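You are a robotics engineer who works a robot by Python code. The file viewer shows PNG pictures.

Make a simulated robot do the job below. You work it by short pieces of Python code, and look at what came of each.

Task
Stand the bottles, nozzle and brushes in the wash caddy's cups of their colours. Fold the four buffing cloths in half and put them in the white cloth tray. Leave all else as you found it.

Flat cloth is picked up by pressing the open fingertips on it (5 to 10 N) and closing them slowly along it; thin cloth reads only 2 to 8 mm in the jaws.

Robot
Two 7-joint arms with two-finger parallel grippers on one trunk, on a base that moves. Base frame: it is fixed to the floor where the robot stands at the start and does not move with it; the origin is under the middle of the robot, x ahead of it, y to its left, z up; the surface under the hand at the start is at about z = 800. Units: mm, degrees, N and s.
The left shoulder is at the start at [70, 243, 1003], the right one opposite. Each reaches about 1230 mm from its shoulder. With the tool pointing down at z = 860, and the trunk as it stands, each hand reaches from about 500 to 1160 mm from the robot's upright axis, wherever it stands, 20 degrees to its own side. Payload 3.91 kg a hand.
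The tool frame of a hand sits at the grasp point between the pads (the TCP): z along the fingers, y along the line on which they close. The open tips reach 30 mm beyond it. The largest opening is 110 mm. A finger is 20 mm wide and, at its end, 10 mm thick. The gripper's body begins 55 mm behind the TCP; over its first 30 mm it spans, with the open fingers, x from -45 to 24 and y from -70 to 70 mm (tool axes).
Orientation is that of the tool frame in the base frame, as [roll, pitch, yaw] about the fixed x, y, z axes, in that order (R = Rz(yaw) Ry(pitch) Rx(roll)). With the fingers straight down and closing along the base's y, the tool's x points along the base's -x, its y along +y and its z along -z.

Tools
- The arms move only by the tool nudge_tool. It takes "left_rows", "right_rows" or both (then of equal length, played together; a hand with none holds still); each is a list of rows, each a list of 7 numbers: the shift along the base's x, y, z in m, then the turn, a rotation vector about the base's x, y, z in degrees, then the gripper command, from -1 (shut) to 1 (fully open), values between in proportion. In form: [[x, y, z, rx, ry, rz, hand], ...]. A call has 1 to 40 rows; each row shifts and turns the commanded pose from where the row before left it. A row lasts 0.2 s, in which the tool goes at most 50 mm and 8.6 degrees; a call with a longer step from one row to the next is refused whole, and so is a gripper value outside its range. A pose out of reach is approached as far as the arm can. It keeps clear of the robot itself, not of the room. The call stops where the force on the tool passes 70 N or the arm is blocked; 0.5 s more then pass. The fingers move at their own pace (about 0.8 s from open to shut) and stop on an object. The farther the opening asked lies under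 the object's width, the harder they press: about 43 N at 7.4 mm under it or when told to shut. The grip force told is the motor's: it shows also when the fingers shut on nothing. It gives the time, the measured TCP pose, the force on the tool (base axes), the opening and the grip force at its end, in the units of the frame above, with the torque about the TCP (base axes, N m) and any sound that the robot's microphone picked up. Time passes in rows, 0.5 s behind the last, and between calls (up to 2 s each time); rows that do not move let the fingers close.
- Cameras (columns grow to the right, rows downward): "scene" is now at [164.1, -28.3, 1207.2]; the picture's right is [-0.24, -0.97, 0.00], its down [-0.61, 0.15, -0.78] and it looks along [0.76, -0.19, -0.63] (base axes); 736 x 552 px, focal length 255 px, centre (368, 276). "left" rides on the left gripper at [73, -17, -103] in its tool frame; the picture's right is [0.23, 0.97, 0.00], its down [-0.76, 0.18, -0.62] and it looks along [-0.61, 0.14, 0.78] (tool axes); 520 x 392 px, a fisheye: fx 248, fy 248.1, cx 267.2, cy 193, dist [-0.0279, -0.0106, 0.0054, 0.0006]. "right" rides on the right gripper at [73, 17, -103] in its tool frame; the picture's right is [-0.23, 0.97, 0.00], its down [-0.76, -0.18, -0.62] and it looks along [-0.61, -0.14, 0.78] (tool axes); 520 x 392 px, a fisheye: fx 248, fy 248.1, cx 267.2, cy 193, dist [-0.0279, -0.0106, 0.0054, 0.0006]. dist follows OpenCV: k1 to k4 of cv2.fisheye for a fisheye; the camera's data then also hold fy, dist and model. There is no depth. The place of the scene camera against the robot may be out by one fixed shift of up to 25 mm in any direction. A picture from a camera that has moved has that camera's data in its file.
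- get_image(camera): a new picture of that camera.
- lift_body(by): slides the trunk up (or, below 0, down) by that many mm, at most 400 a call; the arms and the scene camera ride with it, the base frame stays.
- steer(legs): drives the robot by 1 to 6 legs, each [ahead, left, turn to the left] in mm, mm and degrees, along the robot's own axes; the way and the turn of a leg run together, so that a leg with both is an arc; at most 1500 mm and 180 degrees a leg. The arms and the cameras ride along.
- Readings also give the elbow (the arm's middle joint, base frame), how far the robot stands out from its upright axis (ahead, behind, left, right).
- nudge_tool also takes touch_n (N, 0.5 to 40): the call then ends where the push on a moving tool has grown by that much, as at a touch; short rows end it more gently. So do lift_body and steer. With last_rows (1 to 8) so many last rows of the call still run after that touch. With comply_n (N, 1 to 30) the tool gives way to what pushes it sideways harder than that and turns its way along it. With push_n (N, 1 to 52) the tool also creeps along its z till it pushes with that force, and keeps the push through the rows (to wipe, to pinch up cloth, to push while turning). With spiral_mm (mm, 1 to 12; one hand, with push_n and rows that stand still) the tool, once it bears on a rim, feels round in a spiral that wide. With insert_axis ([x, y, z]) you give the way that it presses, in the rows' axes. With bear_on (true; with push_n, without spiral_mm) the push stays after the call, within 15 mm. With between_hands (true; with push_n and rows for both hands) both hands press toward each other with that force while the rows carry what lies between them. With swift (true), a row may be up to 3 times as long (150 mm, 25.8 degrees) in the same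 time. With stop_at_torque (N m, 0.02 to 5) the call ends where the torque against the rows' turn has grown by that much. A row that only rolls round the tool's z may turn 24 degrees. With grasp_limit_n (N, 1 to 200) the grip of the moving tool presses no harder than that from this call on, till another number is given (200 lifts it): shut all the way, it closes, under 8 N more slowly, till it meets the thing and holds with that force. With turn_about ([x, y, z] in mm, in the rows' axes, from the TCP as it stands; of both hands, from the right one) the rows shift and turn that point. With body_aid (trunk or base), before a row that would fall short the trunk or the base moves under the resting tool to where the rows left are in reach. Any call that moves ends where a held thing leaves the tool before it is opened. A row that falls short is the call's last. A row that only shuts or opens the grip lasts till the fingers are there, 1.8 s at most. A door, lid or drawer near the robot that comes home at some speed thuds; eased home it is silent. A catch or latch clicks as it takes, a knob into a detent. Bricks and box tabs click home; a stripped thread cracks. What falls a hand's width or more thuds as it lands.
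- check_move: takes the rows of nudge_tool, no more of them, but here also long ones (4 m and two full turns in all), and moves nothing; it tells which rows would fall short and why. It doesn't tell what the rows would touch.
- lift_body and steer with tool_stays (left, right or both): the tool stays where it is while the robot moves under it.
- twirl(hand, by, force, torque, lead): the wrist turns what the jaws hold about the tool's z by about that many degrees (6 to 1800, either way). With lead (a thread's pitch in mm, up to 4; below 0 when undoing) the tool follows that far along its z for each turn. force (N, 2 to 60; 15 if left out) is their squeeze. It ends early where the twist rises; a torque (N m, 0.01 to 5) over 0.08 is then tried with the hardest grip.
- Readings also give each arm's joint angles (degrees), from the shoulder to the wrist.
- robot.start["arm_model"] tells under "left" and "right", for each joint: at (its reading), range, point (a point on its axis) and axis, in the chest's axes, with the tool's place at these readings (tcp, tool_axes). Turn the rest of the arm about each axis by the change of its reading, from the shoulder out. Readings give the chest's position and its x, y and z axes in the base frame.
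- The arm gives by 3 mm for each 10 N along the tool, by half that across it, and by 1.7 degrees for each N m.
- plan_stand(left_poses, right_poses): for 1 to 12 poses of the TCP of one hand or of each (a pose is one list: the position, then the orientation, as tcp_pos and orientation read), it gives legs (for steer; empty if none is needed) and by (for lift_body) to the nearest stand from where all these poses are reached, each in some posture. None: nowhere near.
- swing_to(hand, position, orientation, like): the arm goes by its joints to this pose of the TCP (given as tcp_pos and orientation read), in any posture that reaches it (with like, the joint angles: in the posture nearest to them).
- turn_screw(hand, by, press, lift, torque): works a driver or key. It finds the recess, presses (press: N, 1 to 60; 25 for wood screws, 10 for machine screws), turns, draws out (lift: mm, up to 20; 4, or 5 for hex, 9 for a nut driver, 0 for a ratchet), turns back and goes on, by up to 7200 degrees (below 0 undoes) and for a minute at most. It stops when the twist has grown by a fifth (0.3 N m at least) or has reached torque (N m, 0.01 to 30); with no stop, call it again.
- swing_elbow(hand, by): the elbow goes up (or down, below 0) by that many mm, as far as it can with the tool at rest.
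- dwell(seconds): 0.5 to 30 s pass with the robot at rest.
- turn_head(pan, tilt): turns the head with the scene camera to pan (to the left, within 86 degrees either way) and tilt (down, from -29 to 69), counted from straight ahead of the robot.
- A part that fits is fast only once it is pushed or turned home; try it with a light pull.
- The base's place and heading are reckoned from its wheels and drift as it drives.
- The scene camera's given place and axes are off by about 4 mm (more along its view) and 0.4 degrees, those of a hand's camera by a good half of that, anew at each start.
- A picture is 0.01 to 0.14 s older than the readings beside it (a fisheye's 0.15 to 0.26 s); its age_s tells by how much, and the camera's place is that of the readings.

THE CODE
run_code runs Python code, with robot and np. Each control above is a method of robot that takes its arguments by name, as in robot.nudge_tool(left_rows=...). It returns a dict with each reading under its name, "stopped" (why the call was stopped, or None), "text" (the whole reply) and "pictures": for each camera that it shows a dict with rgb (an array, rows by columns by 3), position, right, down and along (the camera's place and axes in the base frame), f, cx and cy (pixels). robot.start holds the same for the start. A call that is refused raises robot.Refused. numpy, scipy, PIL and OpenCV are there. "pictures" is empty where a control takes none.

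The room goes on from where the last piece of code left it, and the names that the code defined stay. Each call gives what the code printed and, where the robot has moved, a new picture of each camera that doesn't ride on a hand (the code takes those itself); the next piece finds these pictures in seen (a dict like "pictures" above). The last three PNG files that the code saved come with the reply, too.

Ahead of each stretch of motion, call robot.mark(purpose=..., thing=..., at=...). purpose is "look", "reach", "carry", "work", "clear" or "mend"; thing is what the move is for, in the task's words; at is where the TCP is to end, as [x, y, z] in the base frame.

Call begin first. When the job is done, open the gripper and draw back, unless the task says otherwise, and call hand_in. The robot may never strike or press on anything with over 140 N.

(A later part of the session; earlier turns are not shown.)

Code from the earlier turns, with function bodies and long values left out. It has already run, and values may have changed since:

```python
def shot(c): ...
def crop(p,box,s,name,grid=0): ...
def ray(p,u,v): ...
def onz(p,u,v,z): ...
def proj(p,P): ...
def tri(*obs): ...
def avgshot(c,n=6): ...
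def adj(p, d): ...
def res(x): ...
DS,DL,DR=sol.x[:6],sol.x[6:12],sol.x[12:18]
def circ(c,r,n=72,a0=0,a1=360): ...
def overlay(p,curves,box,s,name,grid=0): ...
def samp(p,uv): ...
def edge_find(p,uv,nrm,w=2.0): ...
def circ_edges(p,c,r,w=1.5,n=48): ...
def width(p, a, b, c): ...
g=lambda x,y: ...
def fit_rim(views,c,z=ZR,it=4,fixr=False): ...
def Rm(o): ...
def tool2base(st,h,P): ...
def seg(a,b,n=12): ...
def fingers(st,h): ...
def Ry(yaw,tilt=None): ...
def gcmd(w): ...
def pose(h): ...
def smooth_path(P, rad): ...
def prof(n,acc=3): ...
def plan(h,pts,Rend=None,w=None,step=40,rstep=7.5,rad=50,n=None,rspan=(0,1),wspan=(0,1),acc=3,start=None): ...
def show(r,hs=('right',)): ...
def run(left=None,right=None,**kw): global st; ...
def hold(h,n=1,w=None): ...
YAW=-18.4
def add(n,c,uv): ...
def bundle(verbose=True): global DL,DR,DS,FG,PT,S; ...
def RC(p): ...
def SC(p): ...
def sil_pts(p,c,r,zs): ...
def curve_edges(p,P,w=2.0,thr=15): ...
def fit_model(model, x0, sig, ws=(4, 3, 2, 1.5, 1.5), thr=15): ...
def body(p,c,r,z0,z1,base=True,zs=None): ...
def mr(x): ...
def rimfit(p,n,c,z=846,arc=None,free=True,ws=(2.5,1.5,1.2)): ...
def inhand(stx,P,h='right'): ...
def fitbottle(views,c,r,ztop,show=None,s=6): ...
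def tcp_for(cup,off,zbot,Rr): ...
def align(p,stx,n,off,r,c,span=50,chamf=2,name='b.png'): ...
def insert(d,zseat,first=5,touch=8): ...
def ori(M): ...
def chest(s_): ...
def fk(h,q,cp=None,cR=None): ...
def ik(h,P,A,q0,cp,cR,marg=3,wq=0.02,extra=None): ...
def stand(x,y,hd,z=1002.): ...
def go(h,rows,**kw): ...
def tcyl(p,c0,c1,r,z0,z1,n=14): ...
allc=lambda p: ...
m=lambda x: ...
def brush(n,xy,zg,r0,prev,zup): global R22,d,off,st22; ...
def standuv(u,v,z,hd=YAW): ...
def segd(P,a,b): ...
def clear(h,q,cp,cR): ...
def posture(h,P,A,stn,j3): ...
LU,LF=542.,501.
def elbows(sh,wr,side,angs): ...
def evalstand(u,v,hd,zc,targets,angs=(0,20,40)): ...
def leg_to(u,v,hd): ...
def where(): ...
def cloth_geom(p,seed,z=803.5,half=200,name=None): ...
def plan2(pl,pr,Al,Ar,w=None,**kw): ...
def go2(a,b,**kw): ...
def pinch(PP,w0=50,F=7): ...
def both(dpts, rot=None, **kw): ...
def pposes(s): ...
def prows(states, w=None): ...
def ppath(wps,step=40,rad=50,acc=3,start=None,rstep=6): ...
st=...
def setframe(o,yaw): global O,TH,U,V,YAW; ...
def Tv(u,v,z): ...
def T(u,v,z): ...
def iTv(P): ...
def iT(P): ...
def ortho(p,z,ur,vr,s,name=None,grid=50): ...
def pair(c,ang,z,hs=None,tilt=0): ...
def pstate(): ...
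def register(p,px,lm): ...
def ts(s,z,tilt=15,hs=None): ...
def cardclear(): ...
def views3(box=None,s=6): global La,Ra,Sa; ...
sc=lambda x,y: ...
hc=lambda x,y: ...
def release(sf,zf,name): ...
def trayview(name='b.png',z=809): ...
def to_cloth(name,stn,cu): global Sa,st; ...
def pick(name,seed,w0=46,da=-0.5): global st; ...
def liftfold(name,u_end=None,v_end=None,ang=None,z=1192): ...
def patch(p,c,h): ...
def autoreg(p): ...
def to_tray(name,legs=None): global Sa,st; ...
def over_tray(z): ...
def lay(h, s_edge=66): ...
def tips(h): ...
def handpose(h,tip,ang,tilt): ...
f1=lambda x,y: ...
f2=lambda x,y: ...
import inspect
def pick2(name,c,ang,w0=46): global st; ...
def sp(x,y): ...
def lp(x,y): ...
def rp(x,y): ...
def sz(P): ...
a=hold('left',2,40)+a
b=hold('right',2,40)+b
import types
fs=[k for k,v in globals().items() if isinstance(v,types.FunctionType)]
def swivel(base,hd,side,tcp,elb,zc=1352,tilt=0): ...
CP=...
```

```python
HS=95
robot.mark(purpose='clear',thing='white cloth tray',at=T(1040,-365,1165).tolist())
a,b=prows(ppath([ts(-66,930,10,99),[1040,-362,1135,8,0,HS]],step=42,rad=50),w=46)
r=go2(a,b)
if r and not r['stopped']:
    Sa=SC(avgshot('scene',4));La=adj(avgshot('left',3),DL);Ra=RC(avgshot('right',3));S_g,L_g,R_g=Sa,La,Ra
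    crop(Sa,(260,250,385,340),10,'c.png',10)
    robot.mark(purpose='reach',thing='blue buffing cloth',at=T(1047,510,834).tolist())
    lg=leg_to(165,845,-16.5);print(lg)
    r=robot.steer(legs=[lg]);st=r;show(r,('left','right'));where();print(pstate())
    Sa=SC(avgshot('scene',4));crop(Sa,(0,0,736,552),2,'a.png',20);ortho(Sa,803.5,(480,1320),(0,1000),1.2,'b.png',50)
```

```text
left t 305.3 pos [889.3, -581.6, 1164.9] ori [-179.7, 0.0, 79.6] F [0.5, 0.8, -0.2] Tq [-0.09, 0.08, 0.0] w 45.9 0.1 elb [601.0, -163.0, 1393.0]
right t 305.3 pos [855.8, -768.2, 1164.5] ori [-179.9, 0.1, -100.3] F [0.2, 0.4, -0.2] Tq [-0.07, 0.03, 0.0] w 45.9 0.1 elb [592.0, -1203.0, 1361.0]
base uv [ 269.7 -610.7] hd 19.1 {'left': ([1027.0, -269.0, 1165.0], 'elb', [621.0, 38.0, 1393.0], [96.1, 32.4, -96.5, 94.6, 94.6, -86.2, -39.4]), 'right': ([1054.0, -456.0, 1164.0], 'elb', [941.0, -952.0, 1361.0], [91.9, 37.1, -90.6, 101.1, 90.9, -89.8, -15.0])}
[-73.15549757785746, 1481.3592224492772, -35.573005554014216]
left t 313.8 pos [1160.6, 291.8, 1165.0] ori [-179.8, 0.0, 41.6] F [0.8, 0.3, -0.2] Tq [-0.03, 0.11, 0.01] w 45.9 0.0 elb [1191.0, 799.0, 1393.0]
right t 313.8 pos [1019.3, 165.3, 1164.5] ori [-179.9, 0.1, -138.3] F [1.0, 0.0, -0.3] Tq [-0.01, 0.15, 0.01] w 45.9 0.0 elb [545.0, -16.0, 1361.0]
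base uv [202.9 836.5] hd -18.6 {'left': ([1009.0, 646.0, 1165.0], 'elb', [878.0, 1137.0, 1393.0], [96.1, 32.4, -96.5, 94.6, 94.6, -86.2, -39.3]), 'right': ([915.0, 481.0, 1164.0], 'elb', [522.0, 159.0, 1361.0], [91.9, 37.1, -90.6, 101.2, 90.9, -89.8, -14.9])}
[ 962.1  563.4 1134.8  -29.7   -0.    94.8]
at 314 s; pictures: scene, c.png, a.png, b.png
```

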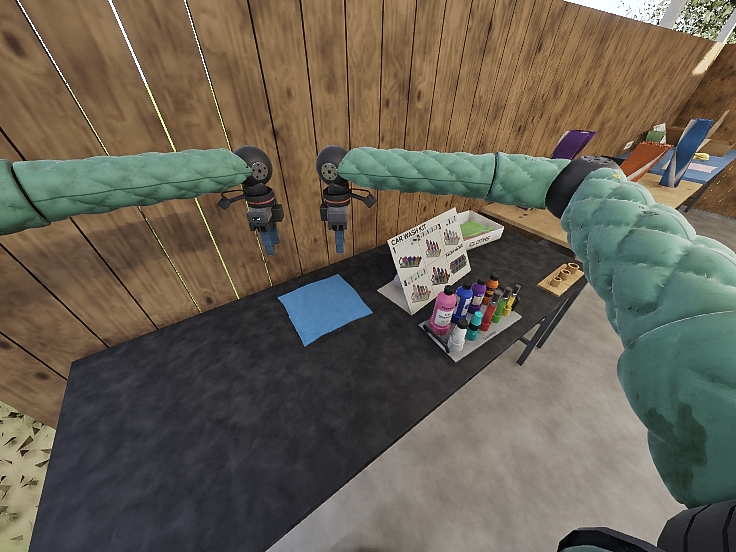

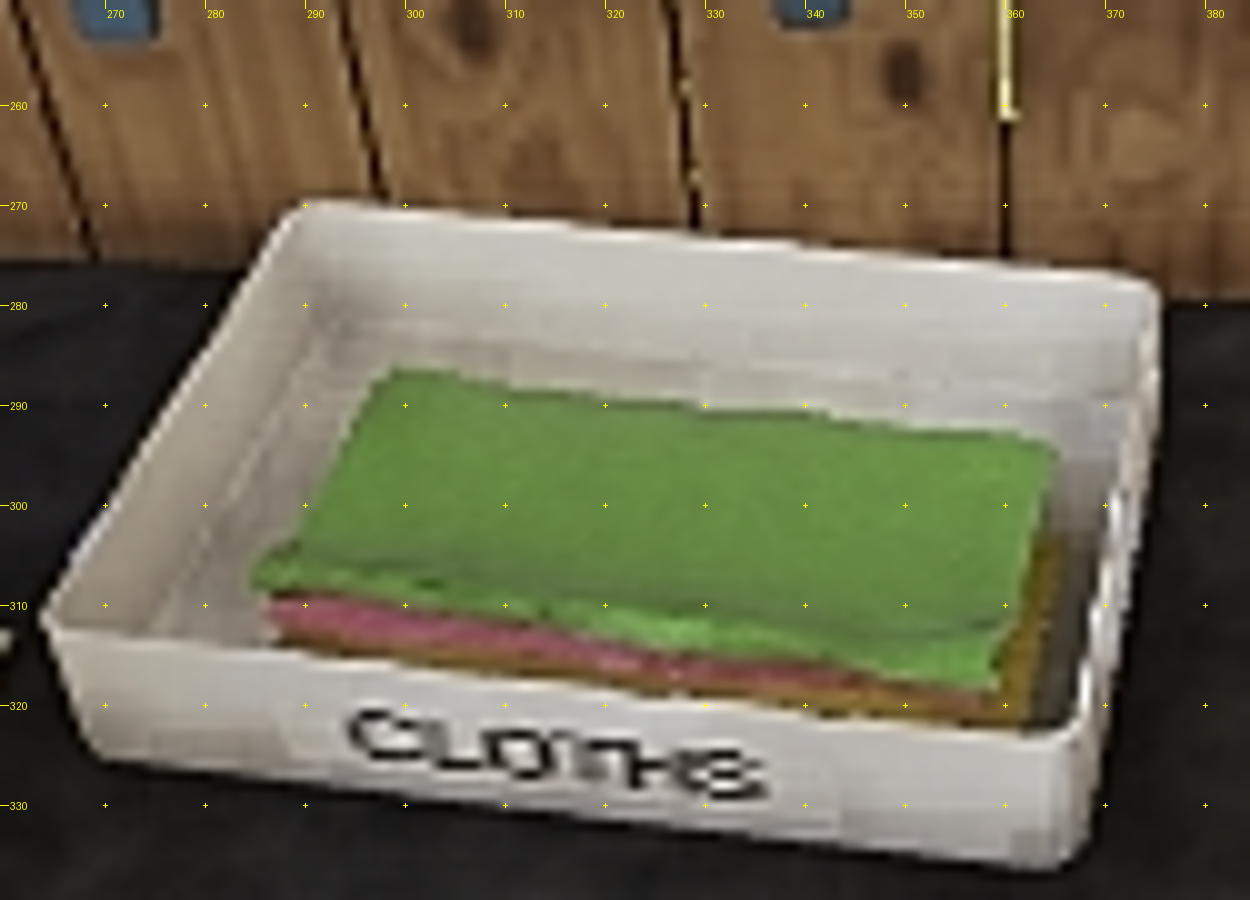

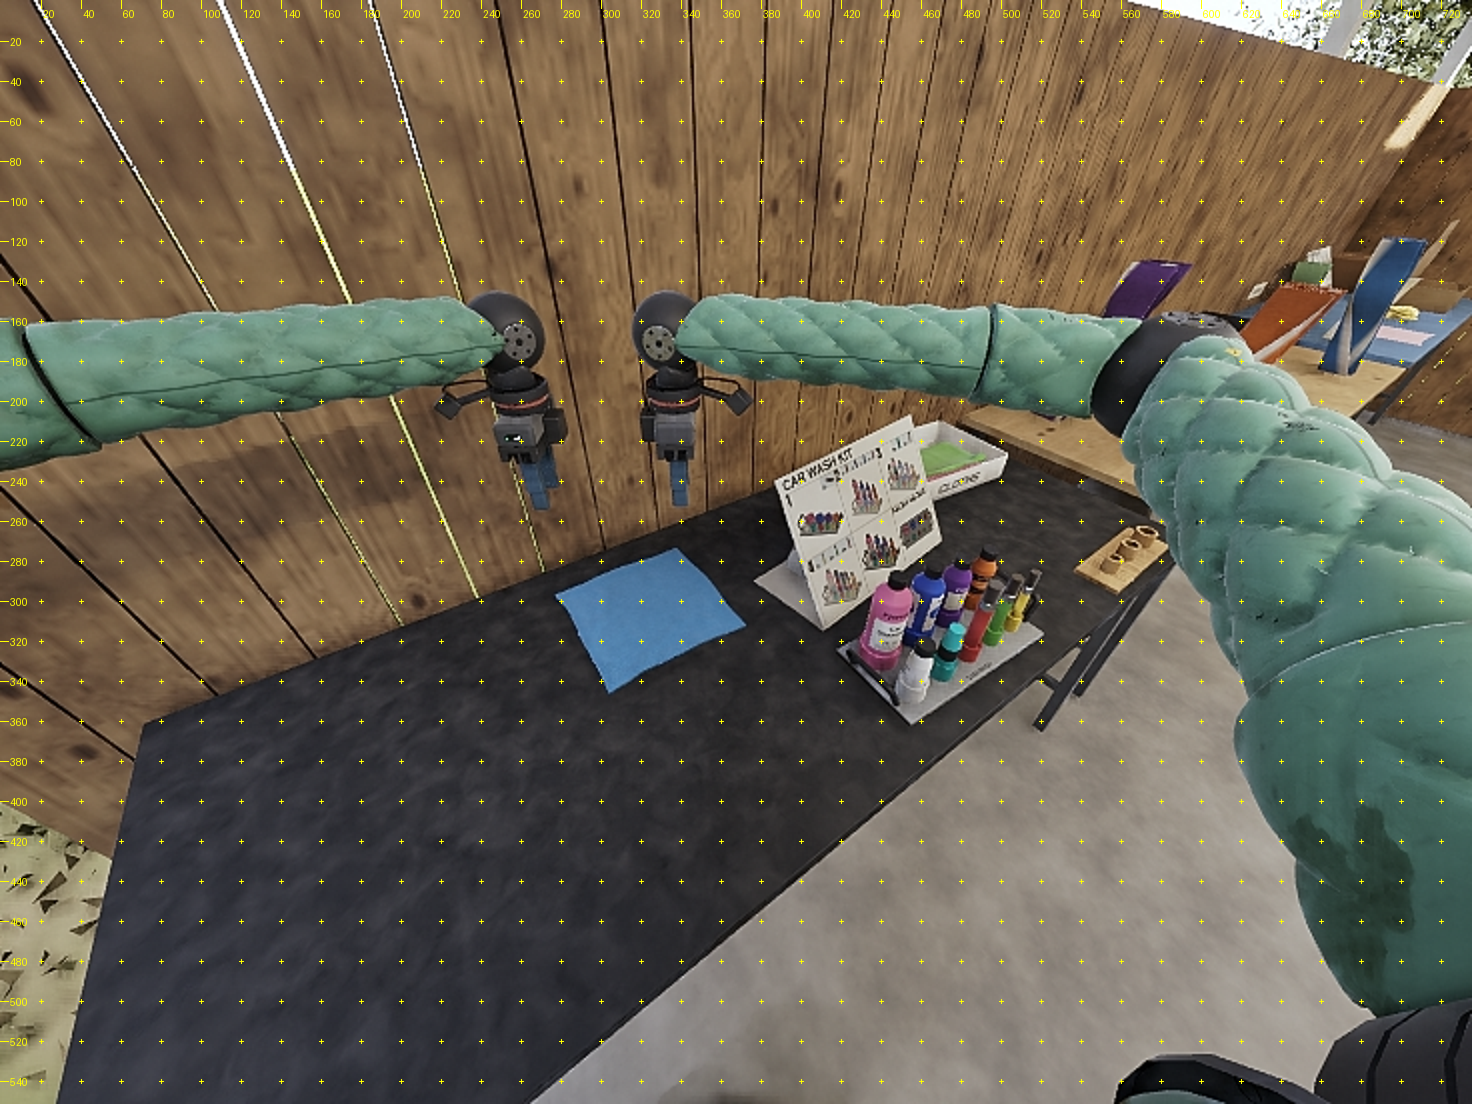

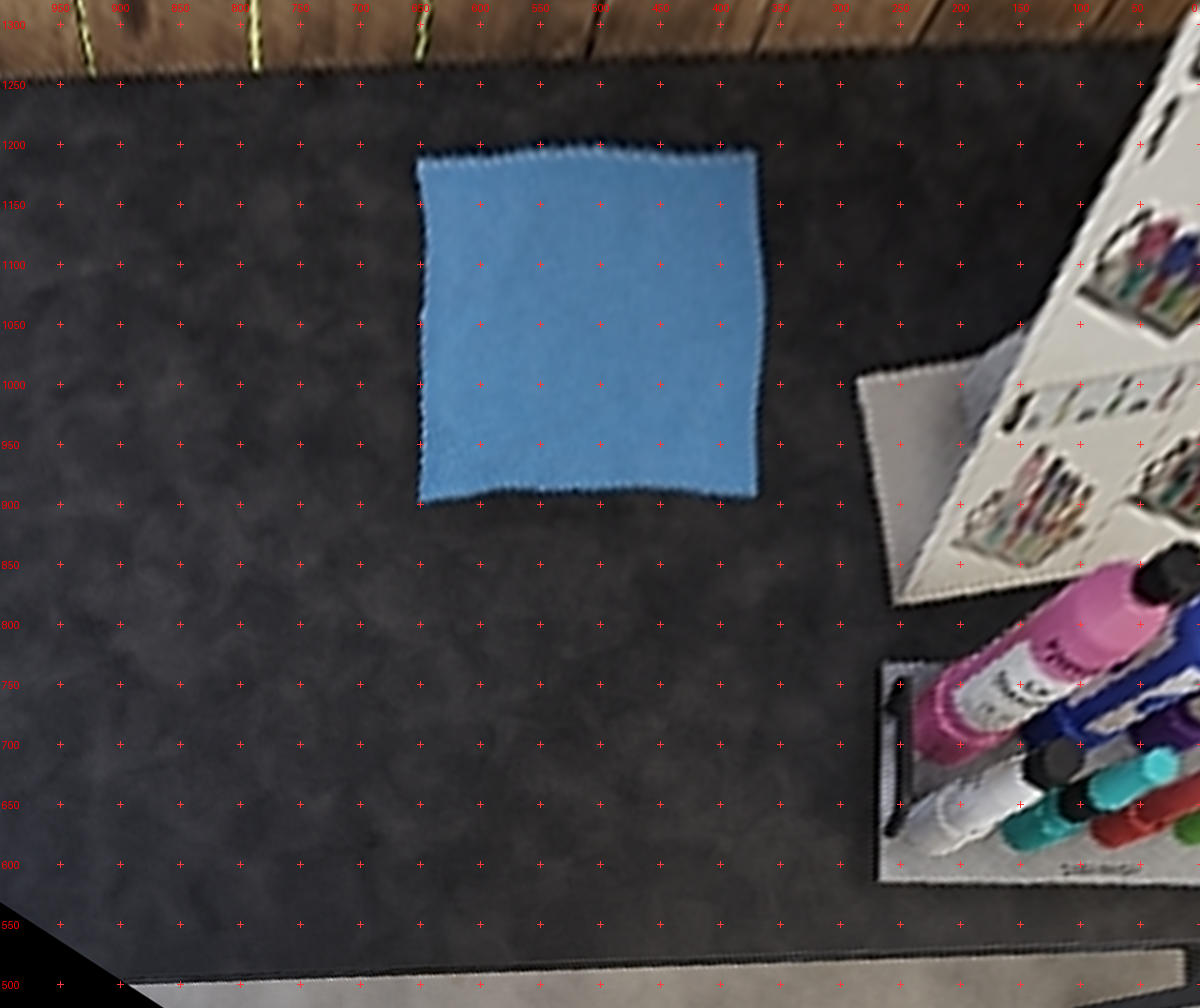

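```python
cb,ab=cloth_geom(Sa,(1050,508))
La=adj(avgshot('left',3),DL);Ra=RC(avgshot('right',3))
ortho(La,803.5,(850,1250),(310,710),2.5,'a.png',50);ortho(Ra,803.5,(850,1250),(310,710),2.5,'b.png',50);ortho(Sa,803.5,(850,1250),(310,710),2.5,'c.png',50)
cp,cR=chest(st)
for hs in (90,95):
    sh=cp+cR@[61,-243,0];wr=T(cb[0],cb[1]-hs,833+190);E=elbows(sh,wr,-1,(0,5,10,20));print(hs,[round(segd(CP,e,wr)-58) for e in E],iT(E[1]))
print(iT(onz(Sa,386.8,238.5,1065)) if True else '', proj(Sa,[T(959,282,1065),T(815,257,800)]))
```

```text
centre [1051.6  508.2] midline u 1052.4 angle 0.3 depth 282 area/depth 281
90 [41, 41, 41, 44] [ 607.4  265.6 1195.3]
95 [37, 37, 37, 40] [ 606.2  264.1 1195.2]
[ 973.   272.2 1065. ] [[386.9 241. ]
 [410.8 316.1]]
at 314 s; pictures: a.png, b.png, c.png
```

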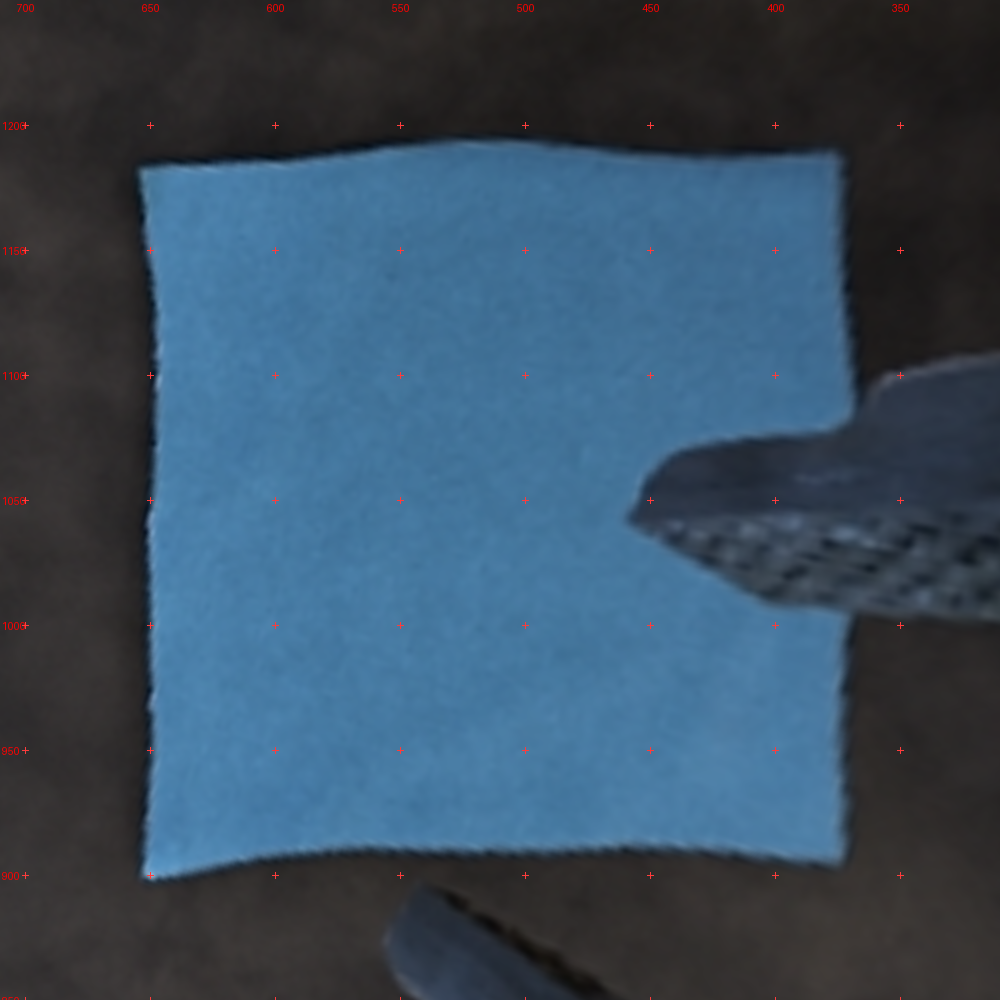

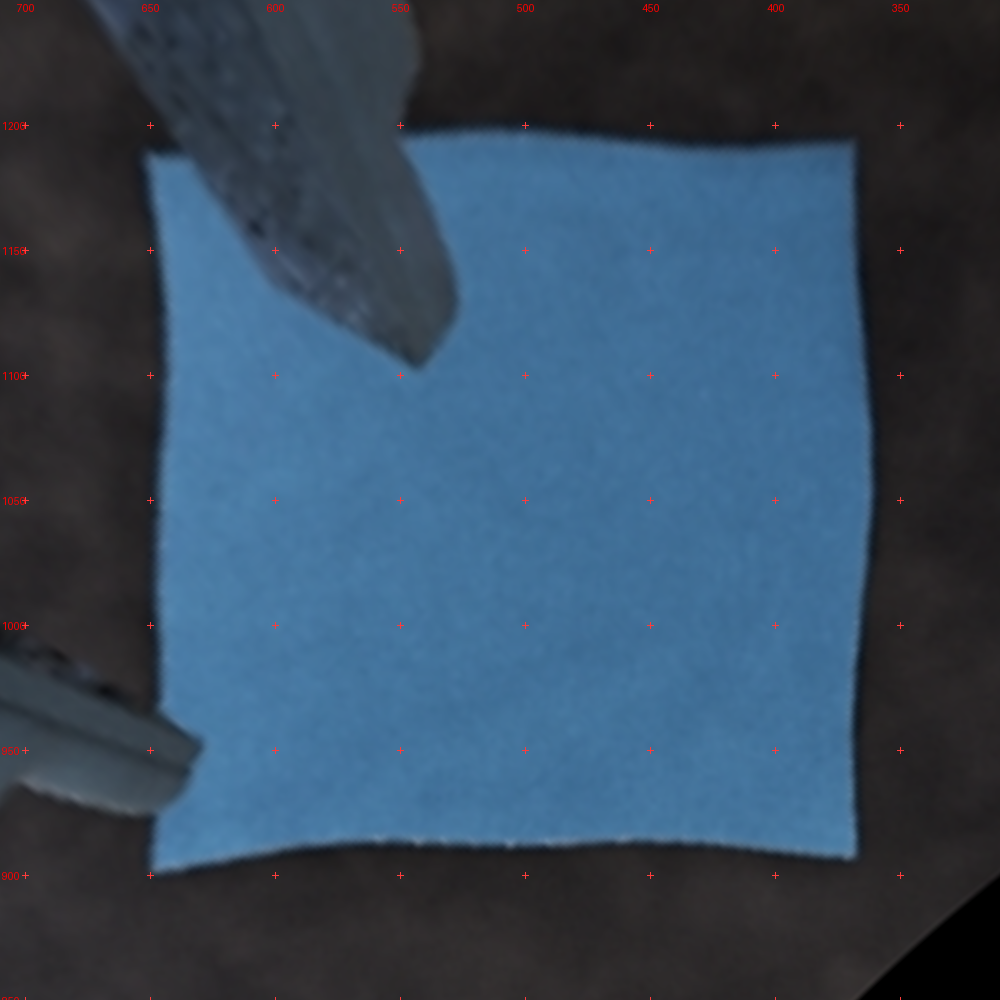

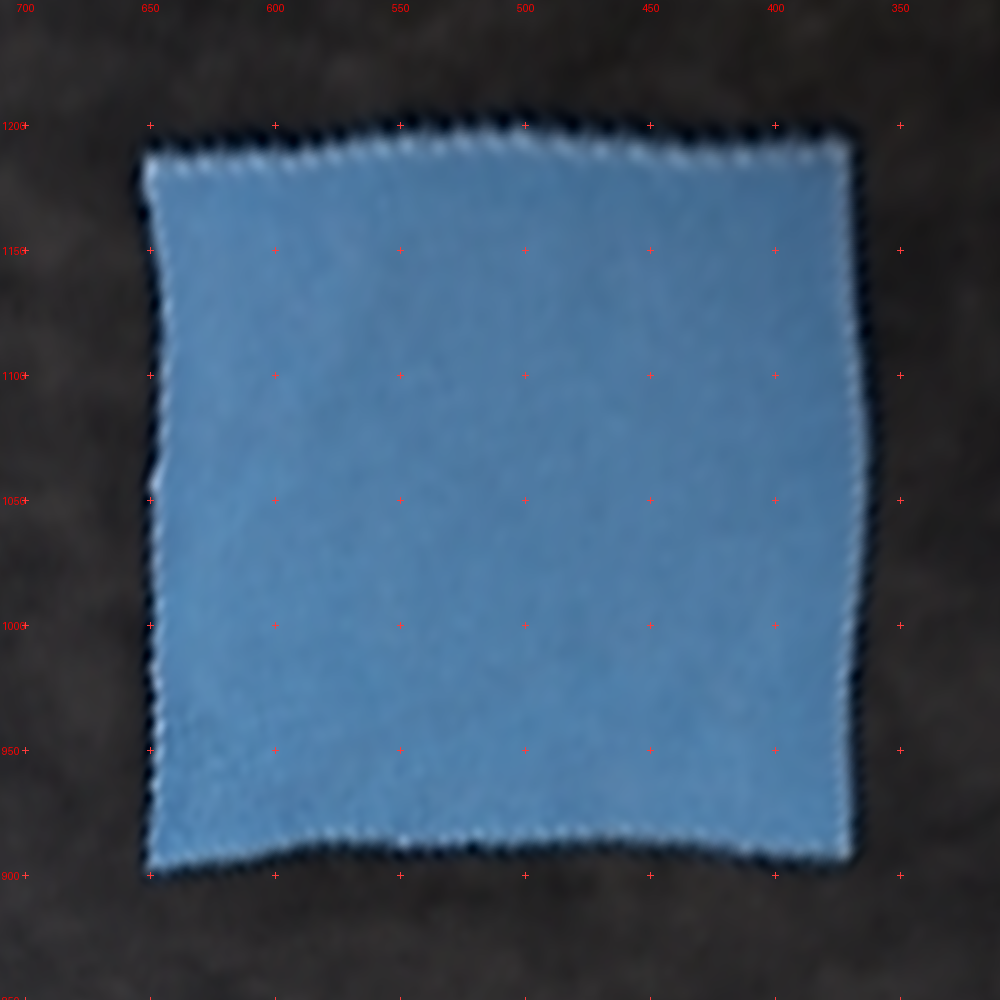

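```python
HS=93;cB=(1049,511);aB=0.8
robot.mark(purpose='reach',thing='blue buffing cloth',at=T(*cB,834).tolist())
a,b=prows(ppath([[1045,520,960,aB,0,HS],[cB[0],cB[1],850,aB,0,HS]],step=40,rad=60),w=46)
r=go2(a,b);cardclear();print(pstate())
Sa=SC(avgshot('scene',4));crop(Sa,(250,190,550,380),4,'c.png')
```

```text
left t 316.8 pos [1183.9, 240.2, 879.6] ori [-179.8, 0.0, 72.2] F [0.8, 0.3, -0.1] Tq [-0.03, 0.1, 0.01] w 45.9 0.0 elb [1165.0, 720.0, 1248.0]
right t 316.8 pos [1127.9, 63.4, 880.0] ori [-179.9, -0.1, -107.8] F [0.2, -0.3, -0.2] Tq [0.03, 0.04, 0.02] w 45.9 0.1 elb [638.0, 43.0, 1224.9]
base uv [202.9 836.3] hd -18.6 {'left': ([1048.0, 604.0, 880.0], 'elb', [878.0, 1053.0, 1248.0], [79.9, 23.2, -103.7, 77.3, 84.1, -70.5, -14.3]), 'right': ([1050.0, 419.0, 880.0], 'elb', [592.0, 245.0, 1225.0], [76.6, 24.7, -96.9, 68.1, 82.4, -73.4, -64.2])}
forearm clearance to card {'left': 276, 'right': 48}
[1048.8  511.3  849.8    0.8   -0.1   92.8]
at 317 s; pictures: scene, c.png
```

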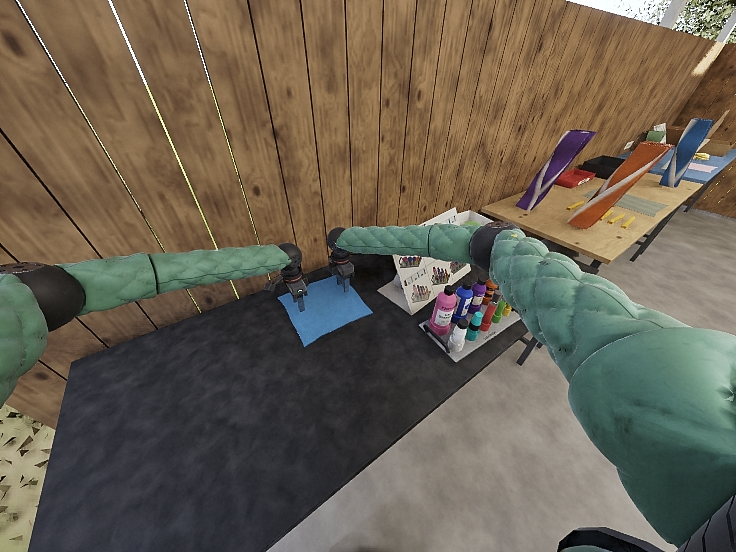

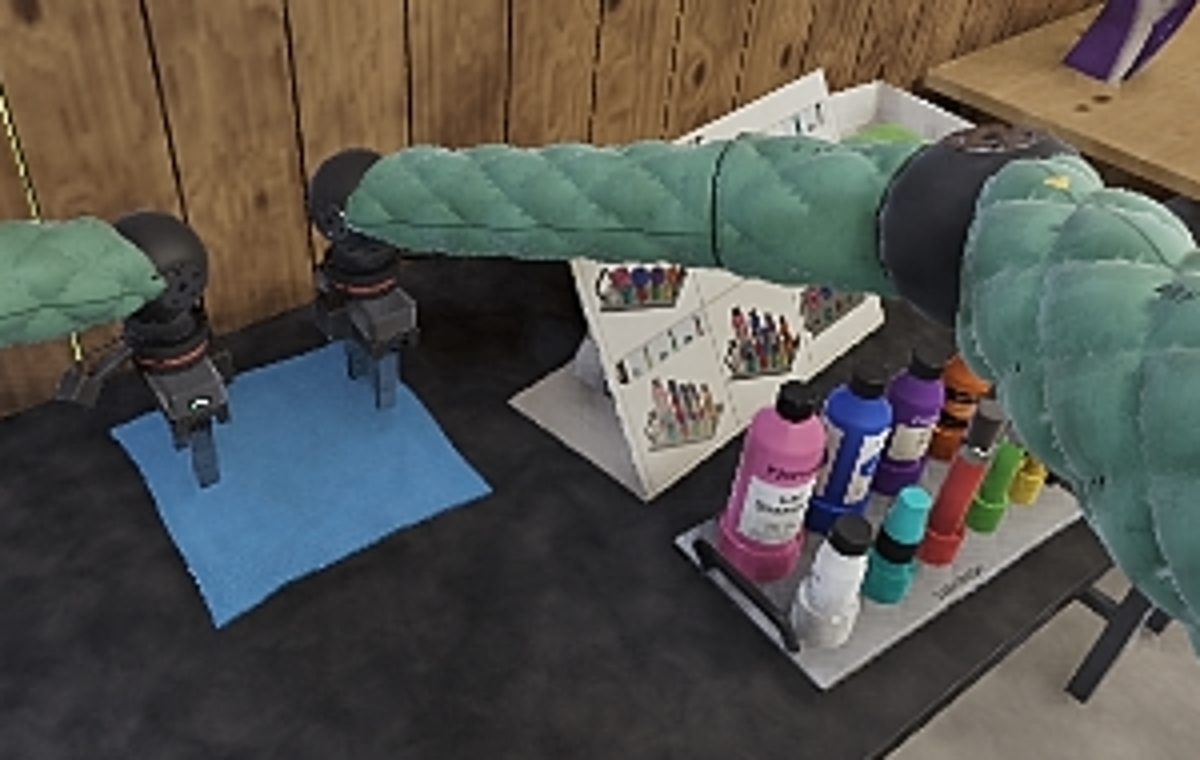

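```python
a,b=prows(ppath([[cB[0],cB[1],807,aB,0,HS]],step=22,acc=2),w=46)
r=go2(a,b);cardclear();print(pstate())
if r and not r['stopped']:
    robot.mark(purpose='work',thing='blue buffing cloth',at=T(*cB,834).tolist())
    rr=hold('left',4,46)+[[0,0,0,0,0,0,gcmd(w)] for w in np.arange(38,12,-8.)]+hold('left',2,0)
    r=run(left=rr,right=rr,push_n=7,grasp_limit_n=200);views3();print(pstate())
```

```text
left t 318.2 pos [1184.7, 240.2, 836.9] ori [179.6, -0.1, 72.7] F [0.8, 0.6, -0.1] Tq [-0.07, 0.11, 0.01] w 45.9 0.1 elb [1158.0, 714.0, 1223.0]
right t 318.2 pos [1128.6, 63.0, 836.6] ori [-179.9, -0.1, -107.3] F [0.4, -0.2, -0.3] Tq [0.02, 0.06, 0.0] w 45.9 0.1 elb [645.0, 55.0, 1199.0]
base uv [202.9 836.3] hd -18.6 {'left': ([1048.0, 604.0, 837.0], 'elb', [874.0, 1045.0, 1223.0], [77.1, 22.1, -104.0, 74.7, 81.8, -68.4, -14.3]), 'right': ([1051.0, 418.0, 837.0], 'elb', [595.0, 258.0, 1199.0], [73.8, 23.3, -96.8, 64.8, 81.1, -71.3, -66.1])}
forearm clearance to card {'left': 273, 'right': 41}
[1049.8  511.3  806.8    0.8    0.2   93. ]
left t 326.3 pos [1185.6, 240.3, 833.9] ori [179.9, 0.0, 72.6] F [1.1, -0.2, 7.3] Tq [-0.06, 0.11, -0.03] w 4.1 43.3 elb [1156.0, 712.0, 1218.0]
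right t 326.3 pos [1129.6, 62.7, 833.5] ori [179.8, 0.2, -107.0] F [-0.1, 0.3, 6.5] Tq [0.09, 0.01, -0.01] w 5.5 9.8 elb [647.0, 58.0, 1195.0]
[1050.5  511.6  803.7    0.8   -0.1   93.1]
at 326 s; pictures: scene, a.png, c.png
```

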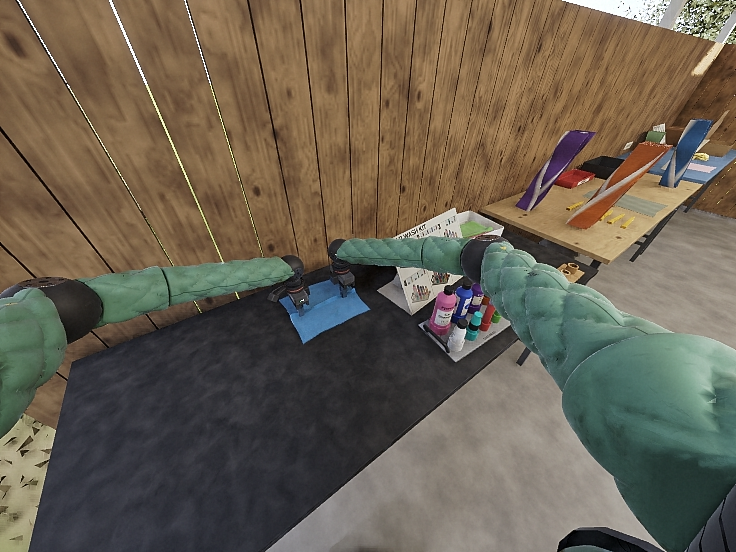

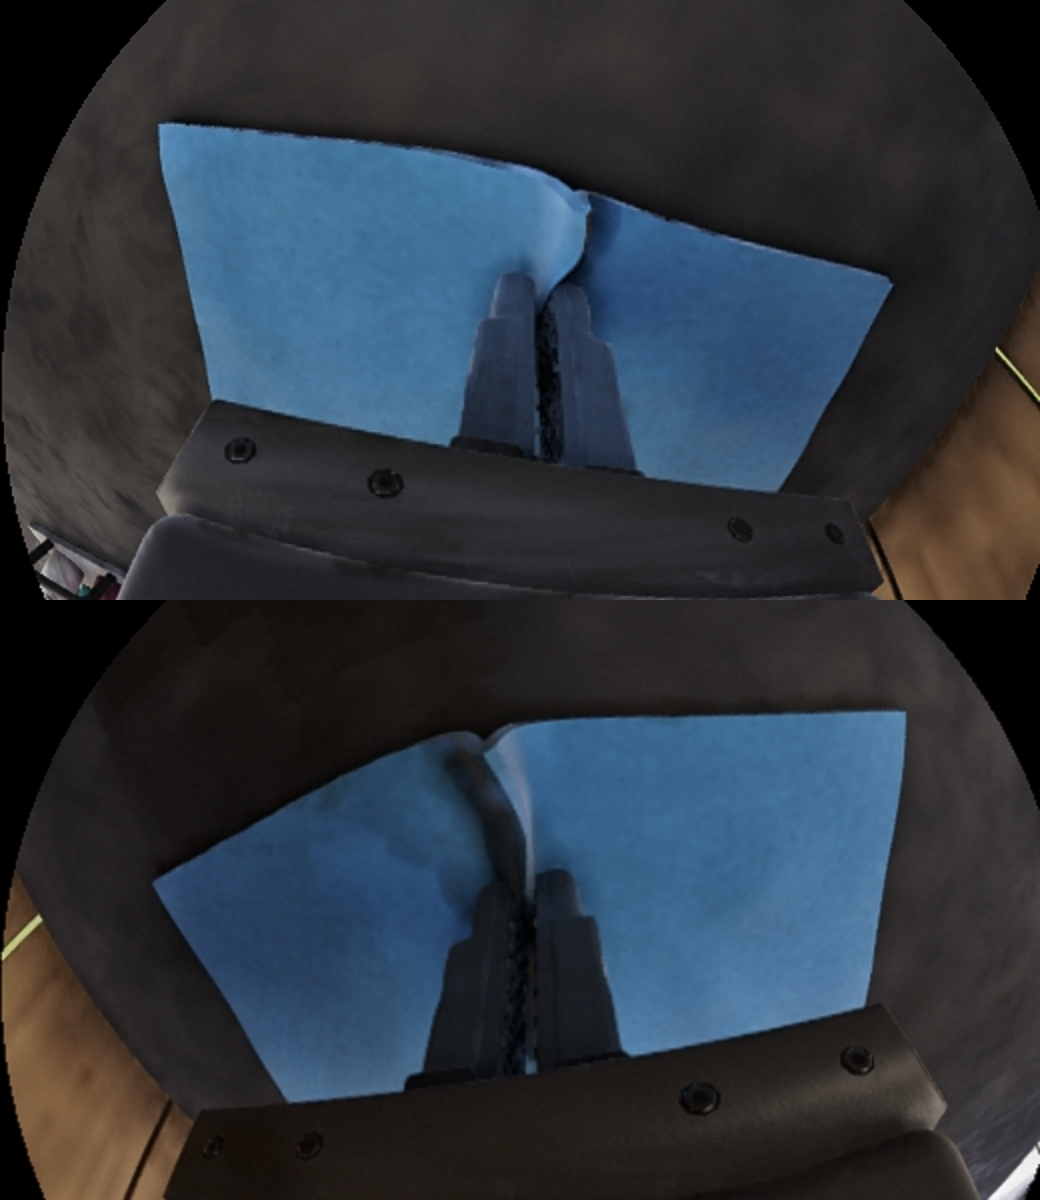

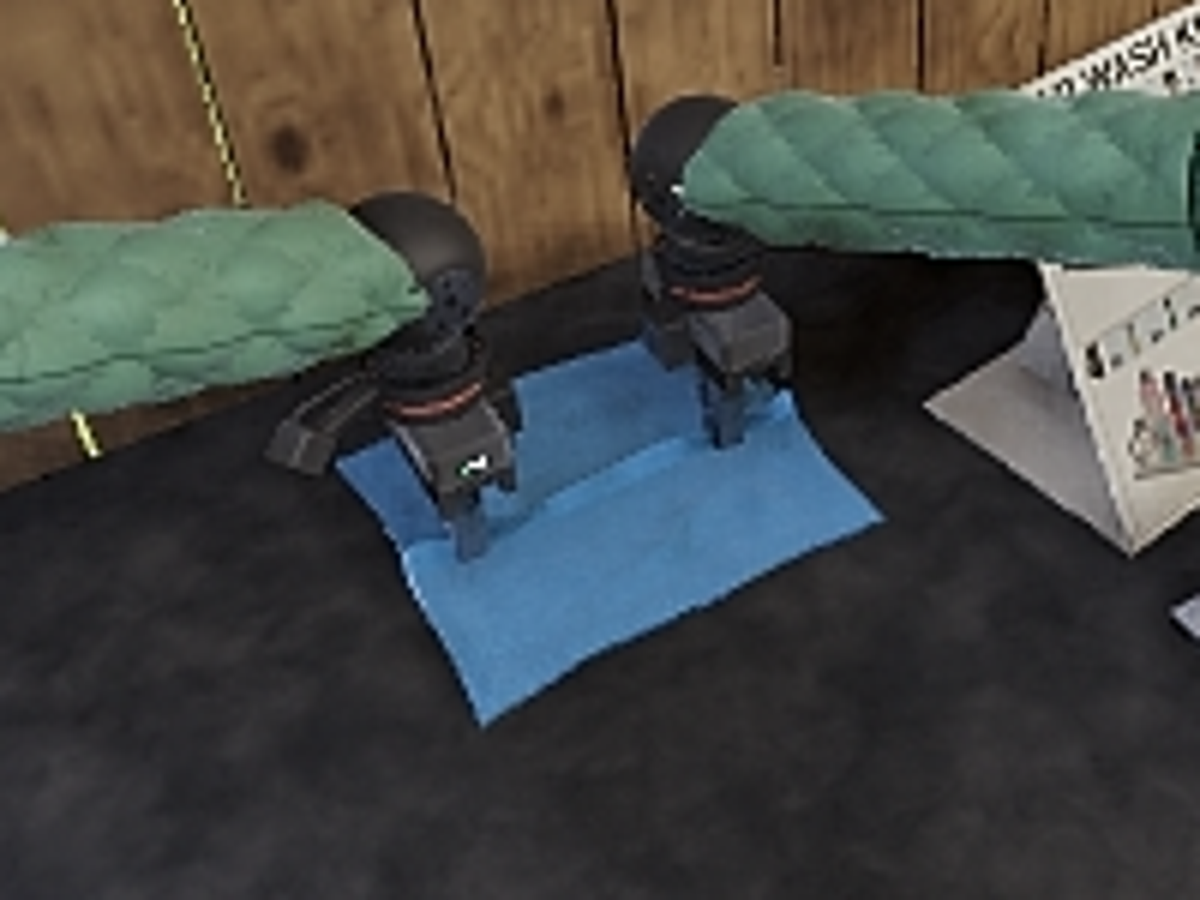

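```python
r=liftfold('blue',845,625,-28);print(leg_to(255,-630,18.5))
```

```text
left t 331.6 pos [1064.9, 388.7, 1218.4] ori [179.8, 0.2, 44.0] F [0.2, -0.2, -0.2] Tq [-0.09, 0.13, 0.11] w 4.1 43.0 elb [1195.0, 879.0, 1412.0]
right t 331.6 pos [929.3, 259.7, 1219.3] ori [-179.8, 0.1, -136.7] F [1.1, 0.8, -0.4] Tq [0.0, 0.05, 0.05] w 5.2 7.7 elb [514.0, -26.0, 1380.0]
base uv [202.9 836.3] hd -18.6 {'left': ([888.0, 707.0, 1218.0], 'elb', [857.0, 1214.0, 1412.0], [99.3, 40.6, -93.0, 114.2, 97.0, -89.4, -25.4]), 'right': ([800.0, 542.0, 1219.0], 'elb', [496.0, 140.0, 1380.0], [94.5, 40.5, -86.8, 117.7, 95.1, -93.5, -3.0])}
[ 843.9  624.8 1188.9  -28.1    0.2   93.5]
[54.68520718627166, -1492.219257437844, 37.12699444598579]
at 332 s; pictures: scene, a.png, c.png
```

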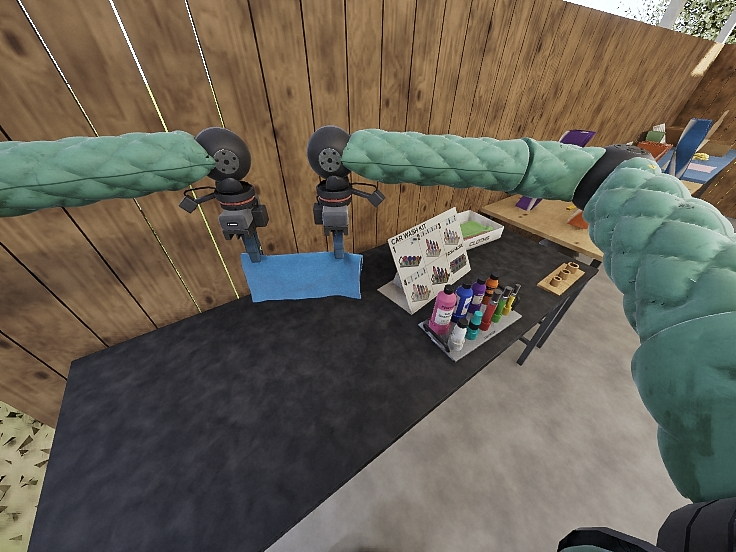

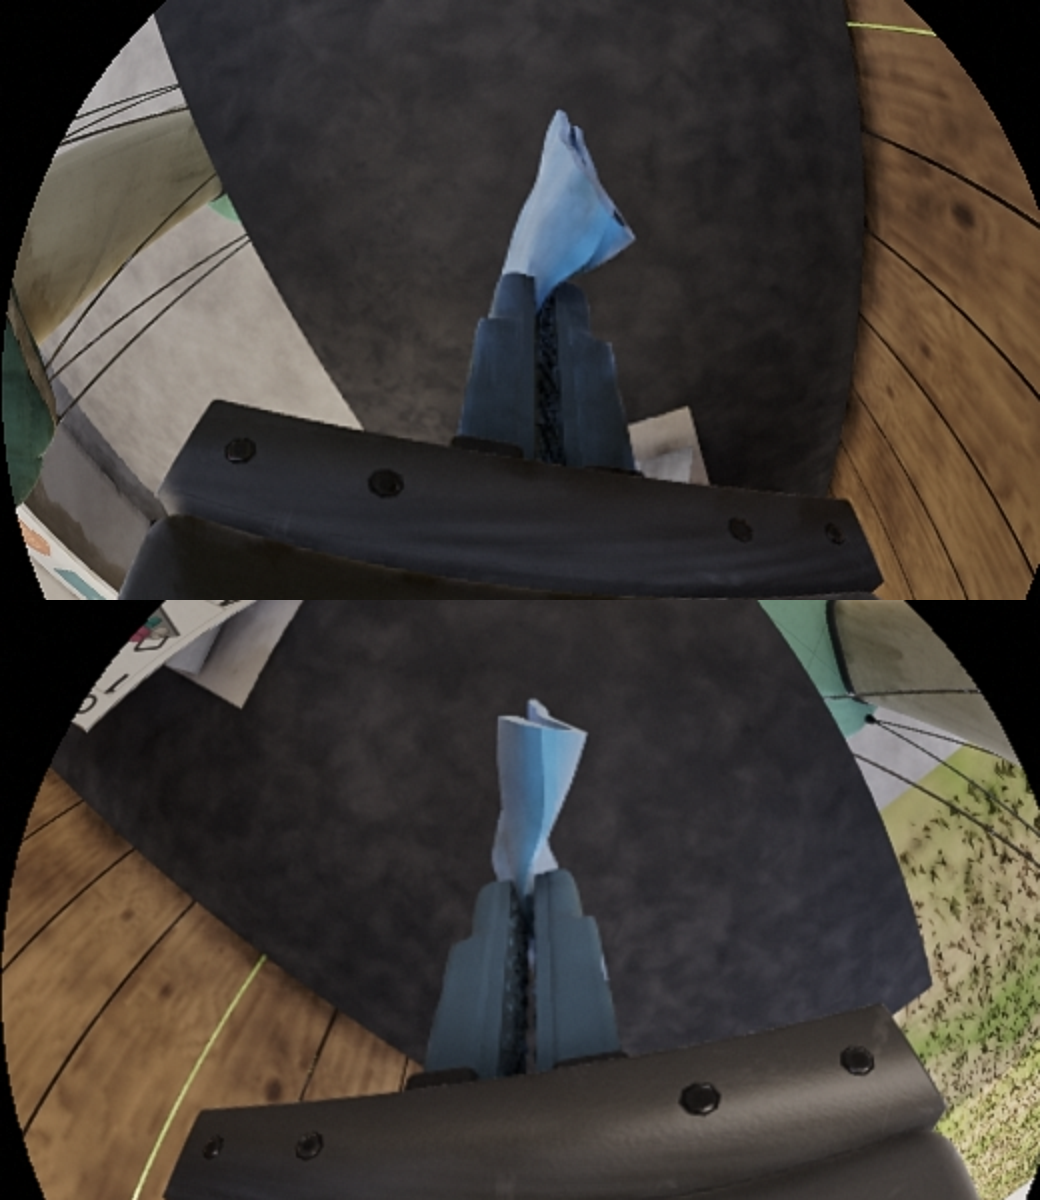

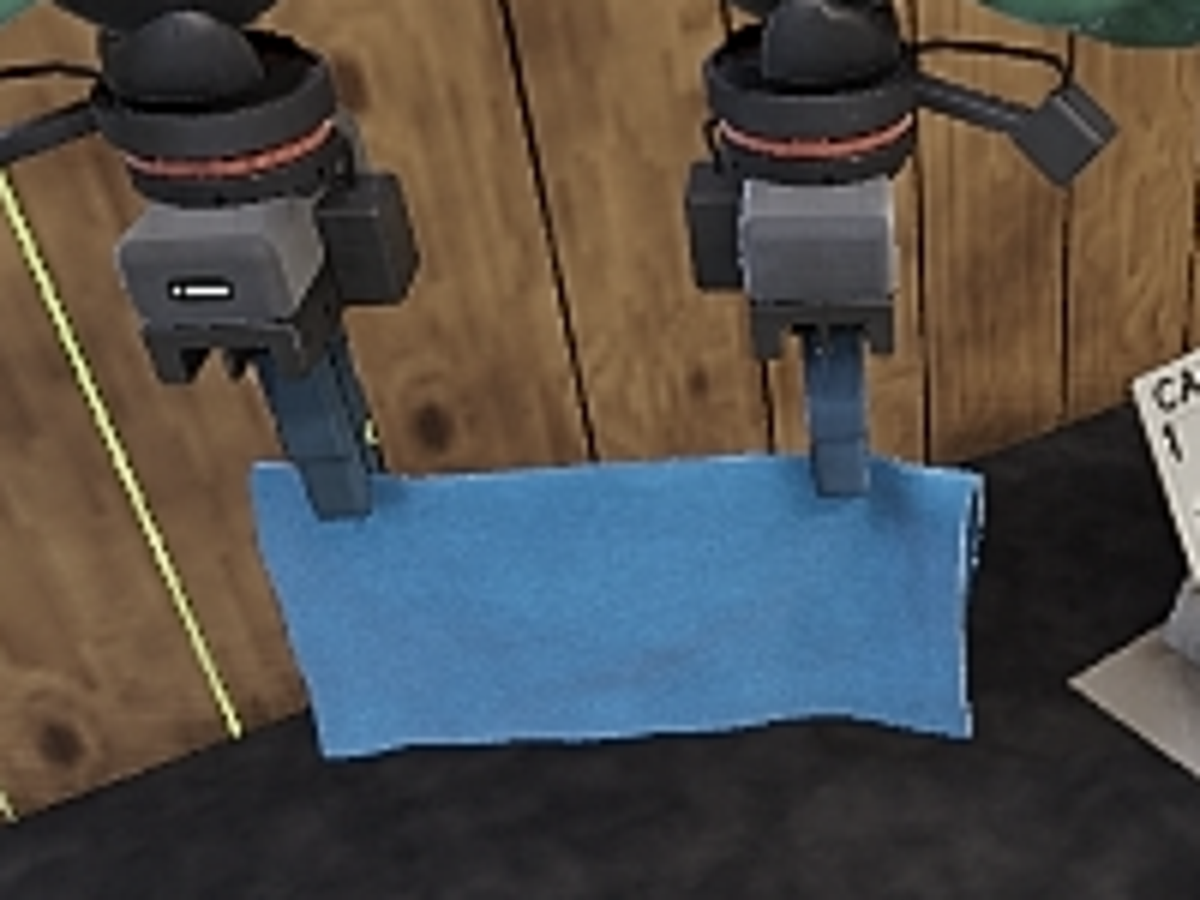

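```python
HS=93.3
to_tray('blue',legs=[leg_to(250,-632,18)])
```

```text
[[56.091910148007344, -1493.3256779463463, 36.62699444598579]]
left t 340.3 pos [721.7, -596.5, 1219.0] ori [179.9, -0.2, 80.0] F [0.3, 0.1, -0.3] Tq [-0.1, 0.05, -0.09] w 3.7 42.0 elb [538.0, -124.0, 1413.0]
right t 340.3 pos [688.9, -780.2, 1219.0] ori [-179.8, 0.2, -100.6] F [0.3, 1.1, -0.2] Tq [-0.08, 0.03, -0.02] w 4.8 7.3 elb [522.0, -1255.0, 1379.0]
boardFL 0.99 4 3; boardFR 0.97 1 3; cadNR 0.99 6 3; cadFR 0.97 6 1; cardR 0.99 5 0; cardL 0.97 10 1; trayNLb 0.99 5 -2; trayNRb 0.98 2 -1; 
frame [9.1, 3.93, -18.98] res [-0.4 -0.4 -0.2 -0.7  0.3  0.2  0.3  0.3  0.4 -0.1 -0.2 -0.1  0.4  0.6 -0.6  0.1]
base uv [ 241.1 -639.8] hd 18.4 {'left': ([869.0, -336.0, 1219.0], 'elb', [542.0, 51.0, 1413.0], [99.4, 40.4, -93.0, 114.1, 97.0, -89.7, -25.5]), 'right': ([898.0, -520.0, 1219.0], 'elb', [894.0, -1024.0, 1379.0], [94.5, 40.5, -86.8, 117.7, 95.1, -93.5, -2.9])}
[ 883.6 -428.1 1189.     8.9    0.2   93.3]
at 341 s; pictures: scene
```

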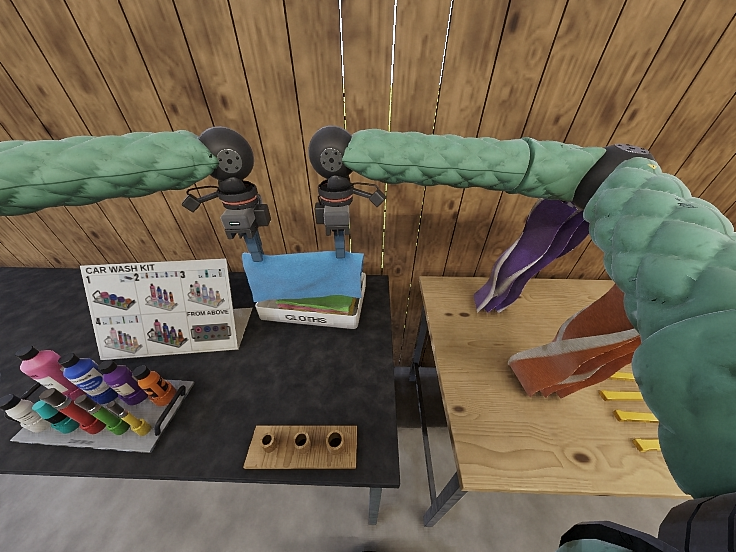

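```python
a,b=prows(ppath([[1100,-385,1170,0,10,HS],ts(52,1050),ts(68,982)],step=38,rad=[90,50]))
r=go2(a,b);cardclear();print(pstate());views3()
La=adj(avgshot('left',4),DL);Ra=RC(avgshot('right',4));Sa=SC(avgshot('scene',8))
crop(Ra,(220,0,480,240),4,'a.png',20);crop(La,(60,0,340,240),4,'b.png',20);crop(Sa,(250,240,375,335),10,'c.png',10)
```

```text
left t 343.9 pos [1051.5, -646.4, 1010.0] ori [165.3, 0.1, 68.2] F [0.3, 0.3, 0.1] Tq [-0.12, 0.17, 0.01] w 3.7 43.2 elb [623.1, -300.0, 1294.0]
right t 343.9 pos [980.2, -820.2, 1011.0] ori [-165.1, 0.1, -111.9] F [0.5, 0.6, -0.6] Tq [0.04, 0.04, 0.04] w 4.8 7.1 elb [579.0, -1158.0, 1291.0]
base uv [ 241.  -639.6] hd 18.4 {'left': ([1197.0, -276.0, 1010.0], 'elb', [679.0, -88.0, 1294.0], [84.1, 19.8, -96.4, 64.3, 81.7, -66.1, -63.9]), 'right': ([1186.0, -463.0, 1011.0], 'elb', [917.0, -913.0, 1291.0], [83.3, 28.5, -95.3, 79.6, 70.5, -76.0, -14.3])}
forearm clearance to card {'left': 122, 'right': 310}
[1199.5 -370.1  981.5   -3.3   14.8   93.9]
at 344 s; pictures: scene, a.png, b.png, c.png
```

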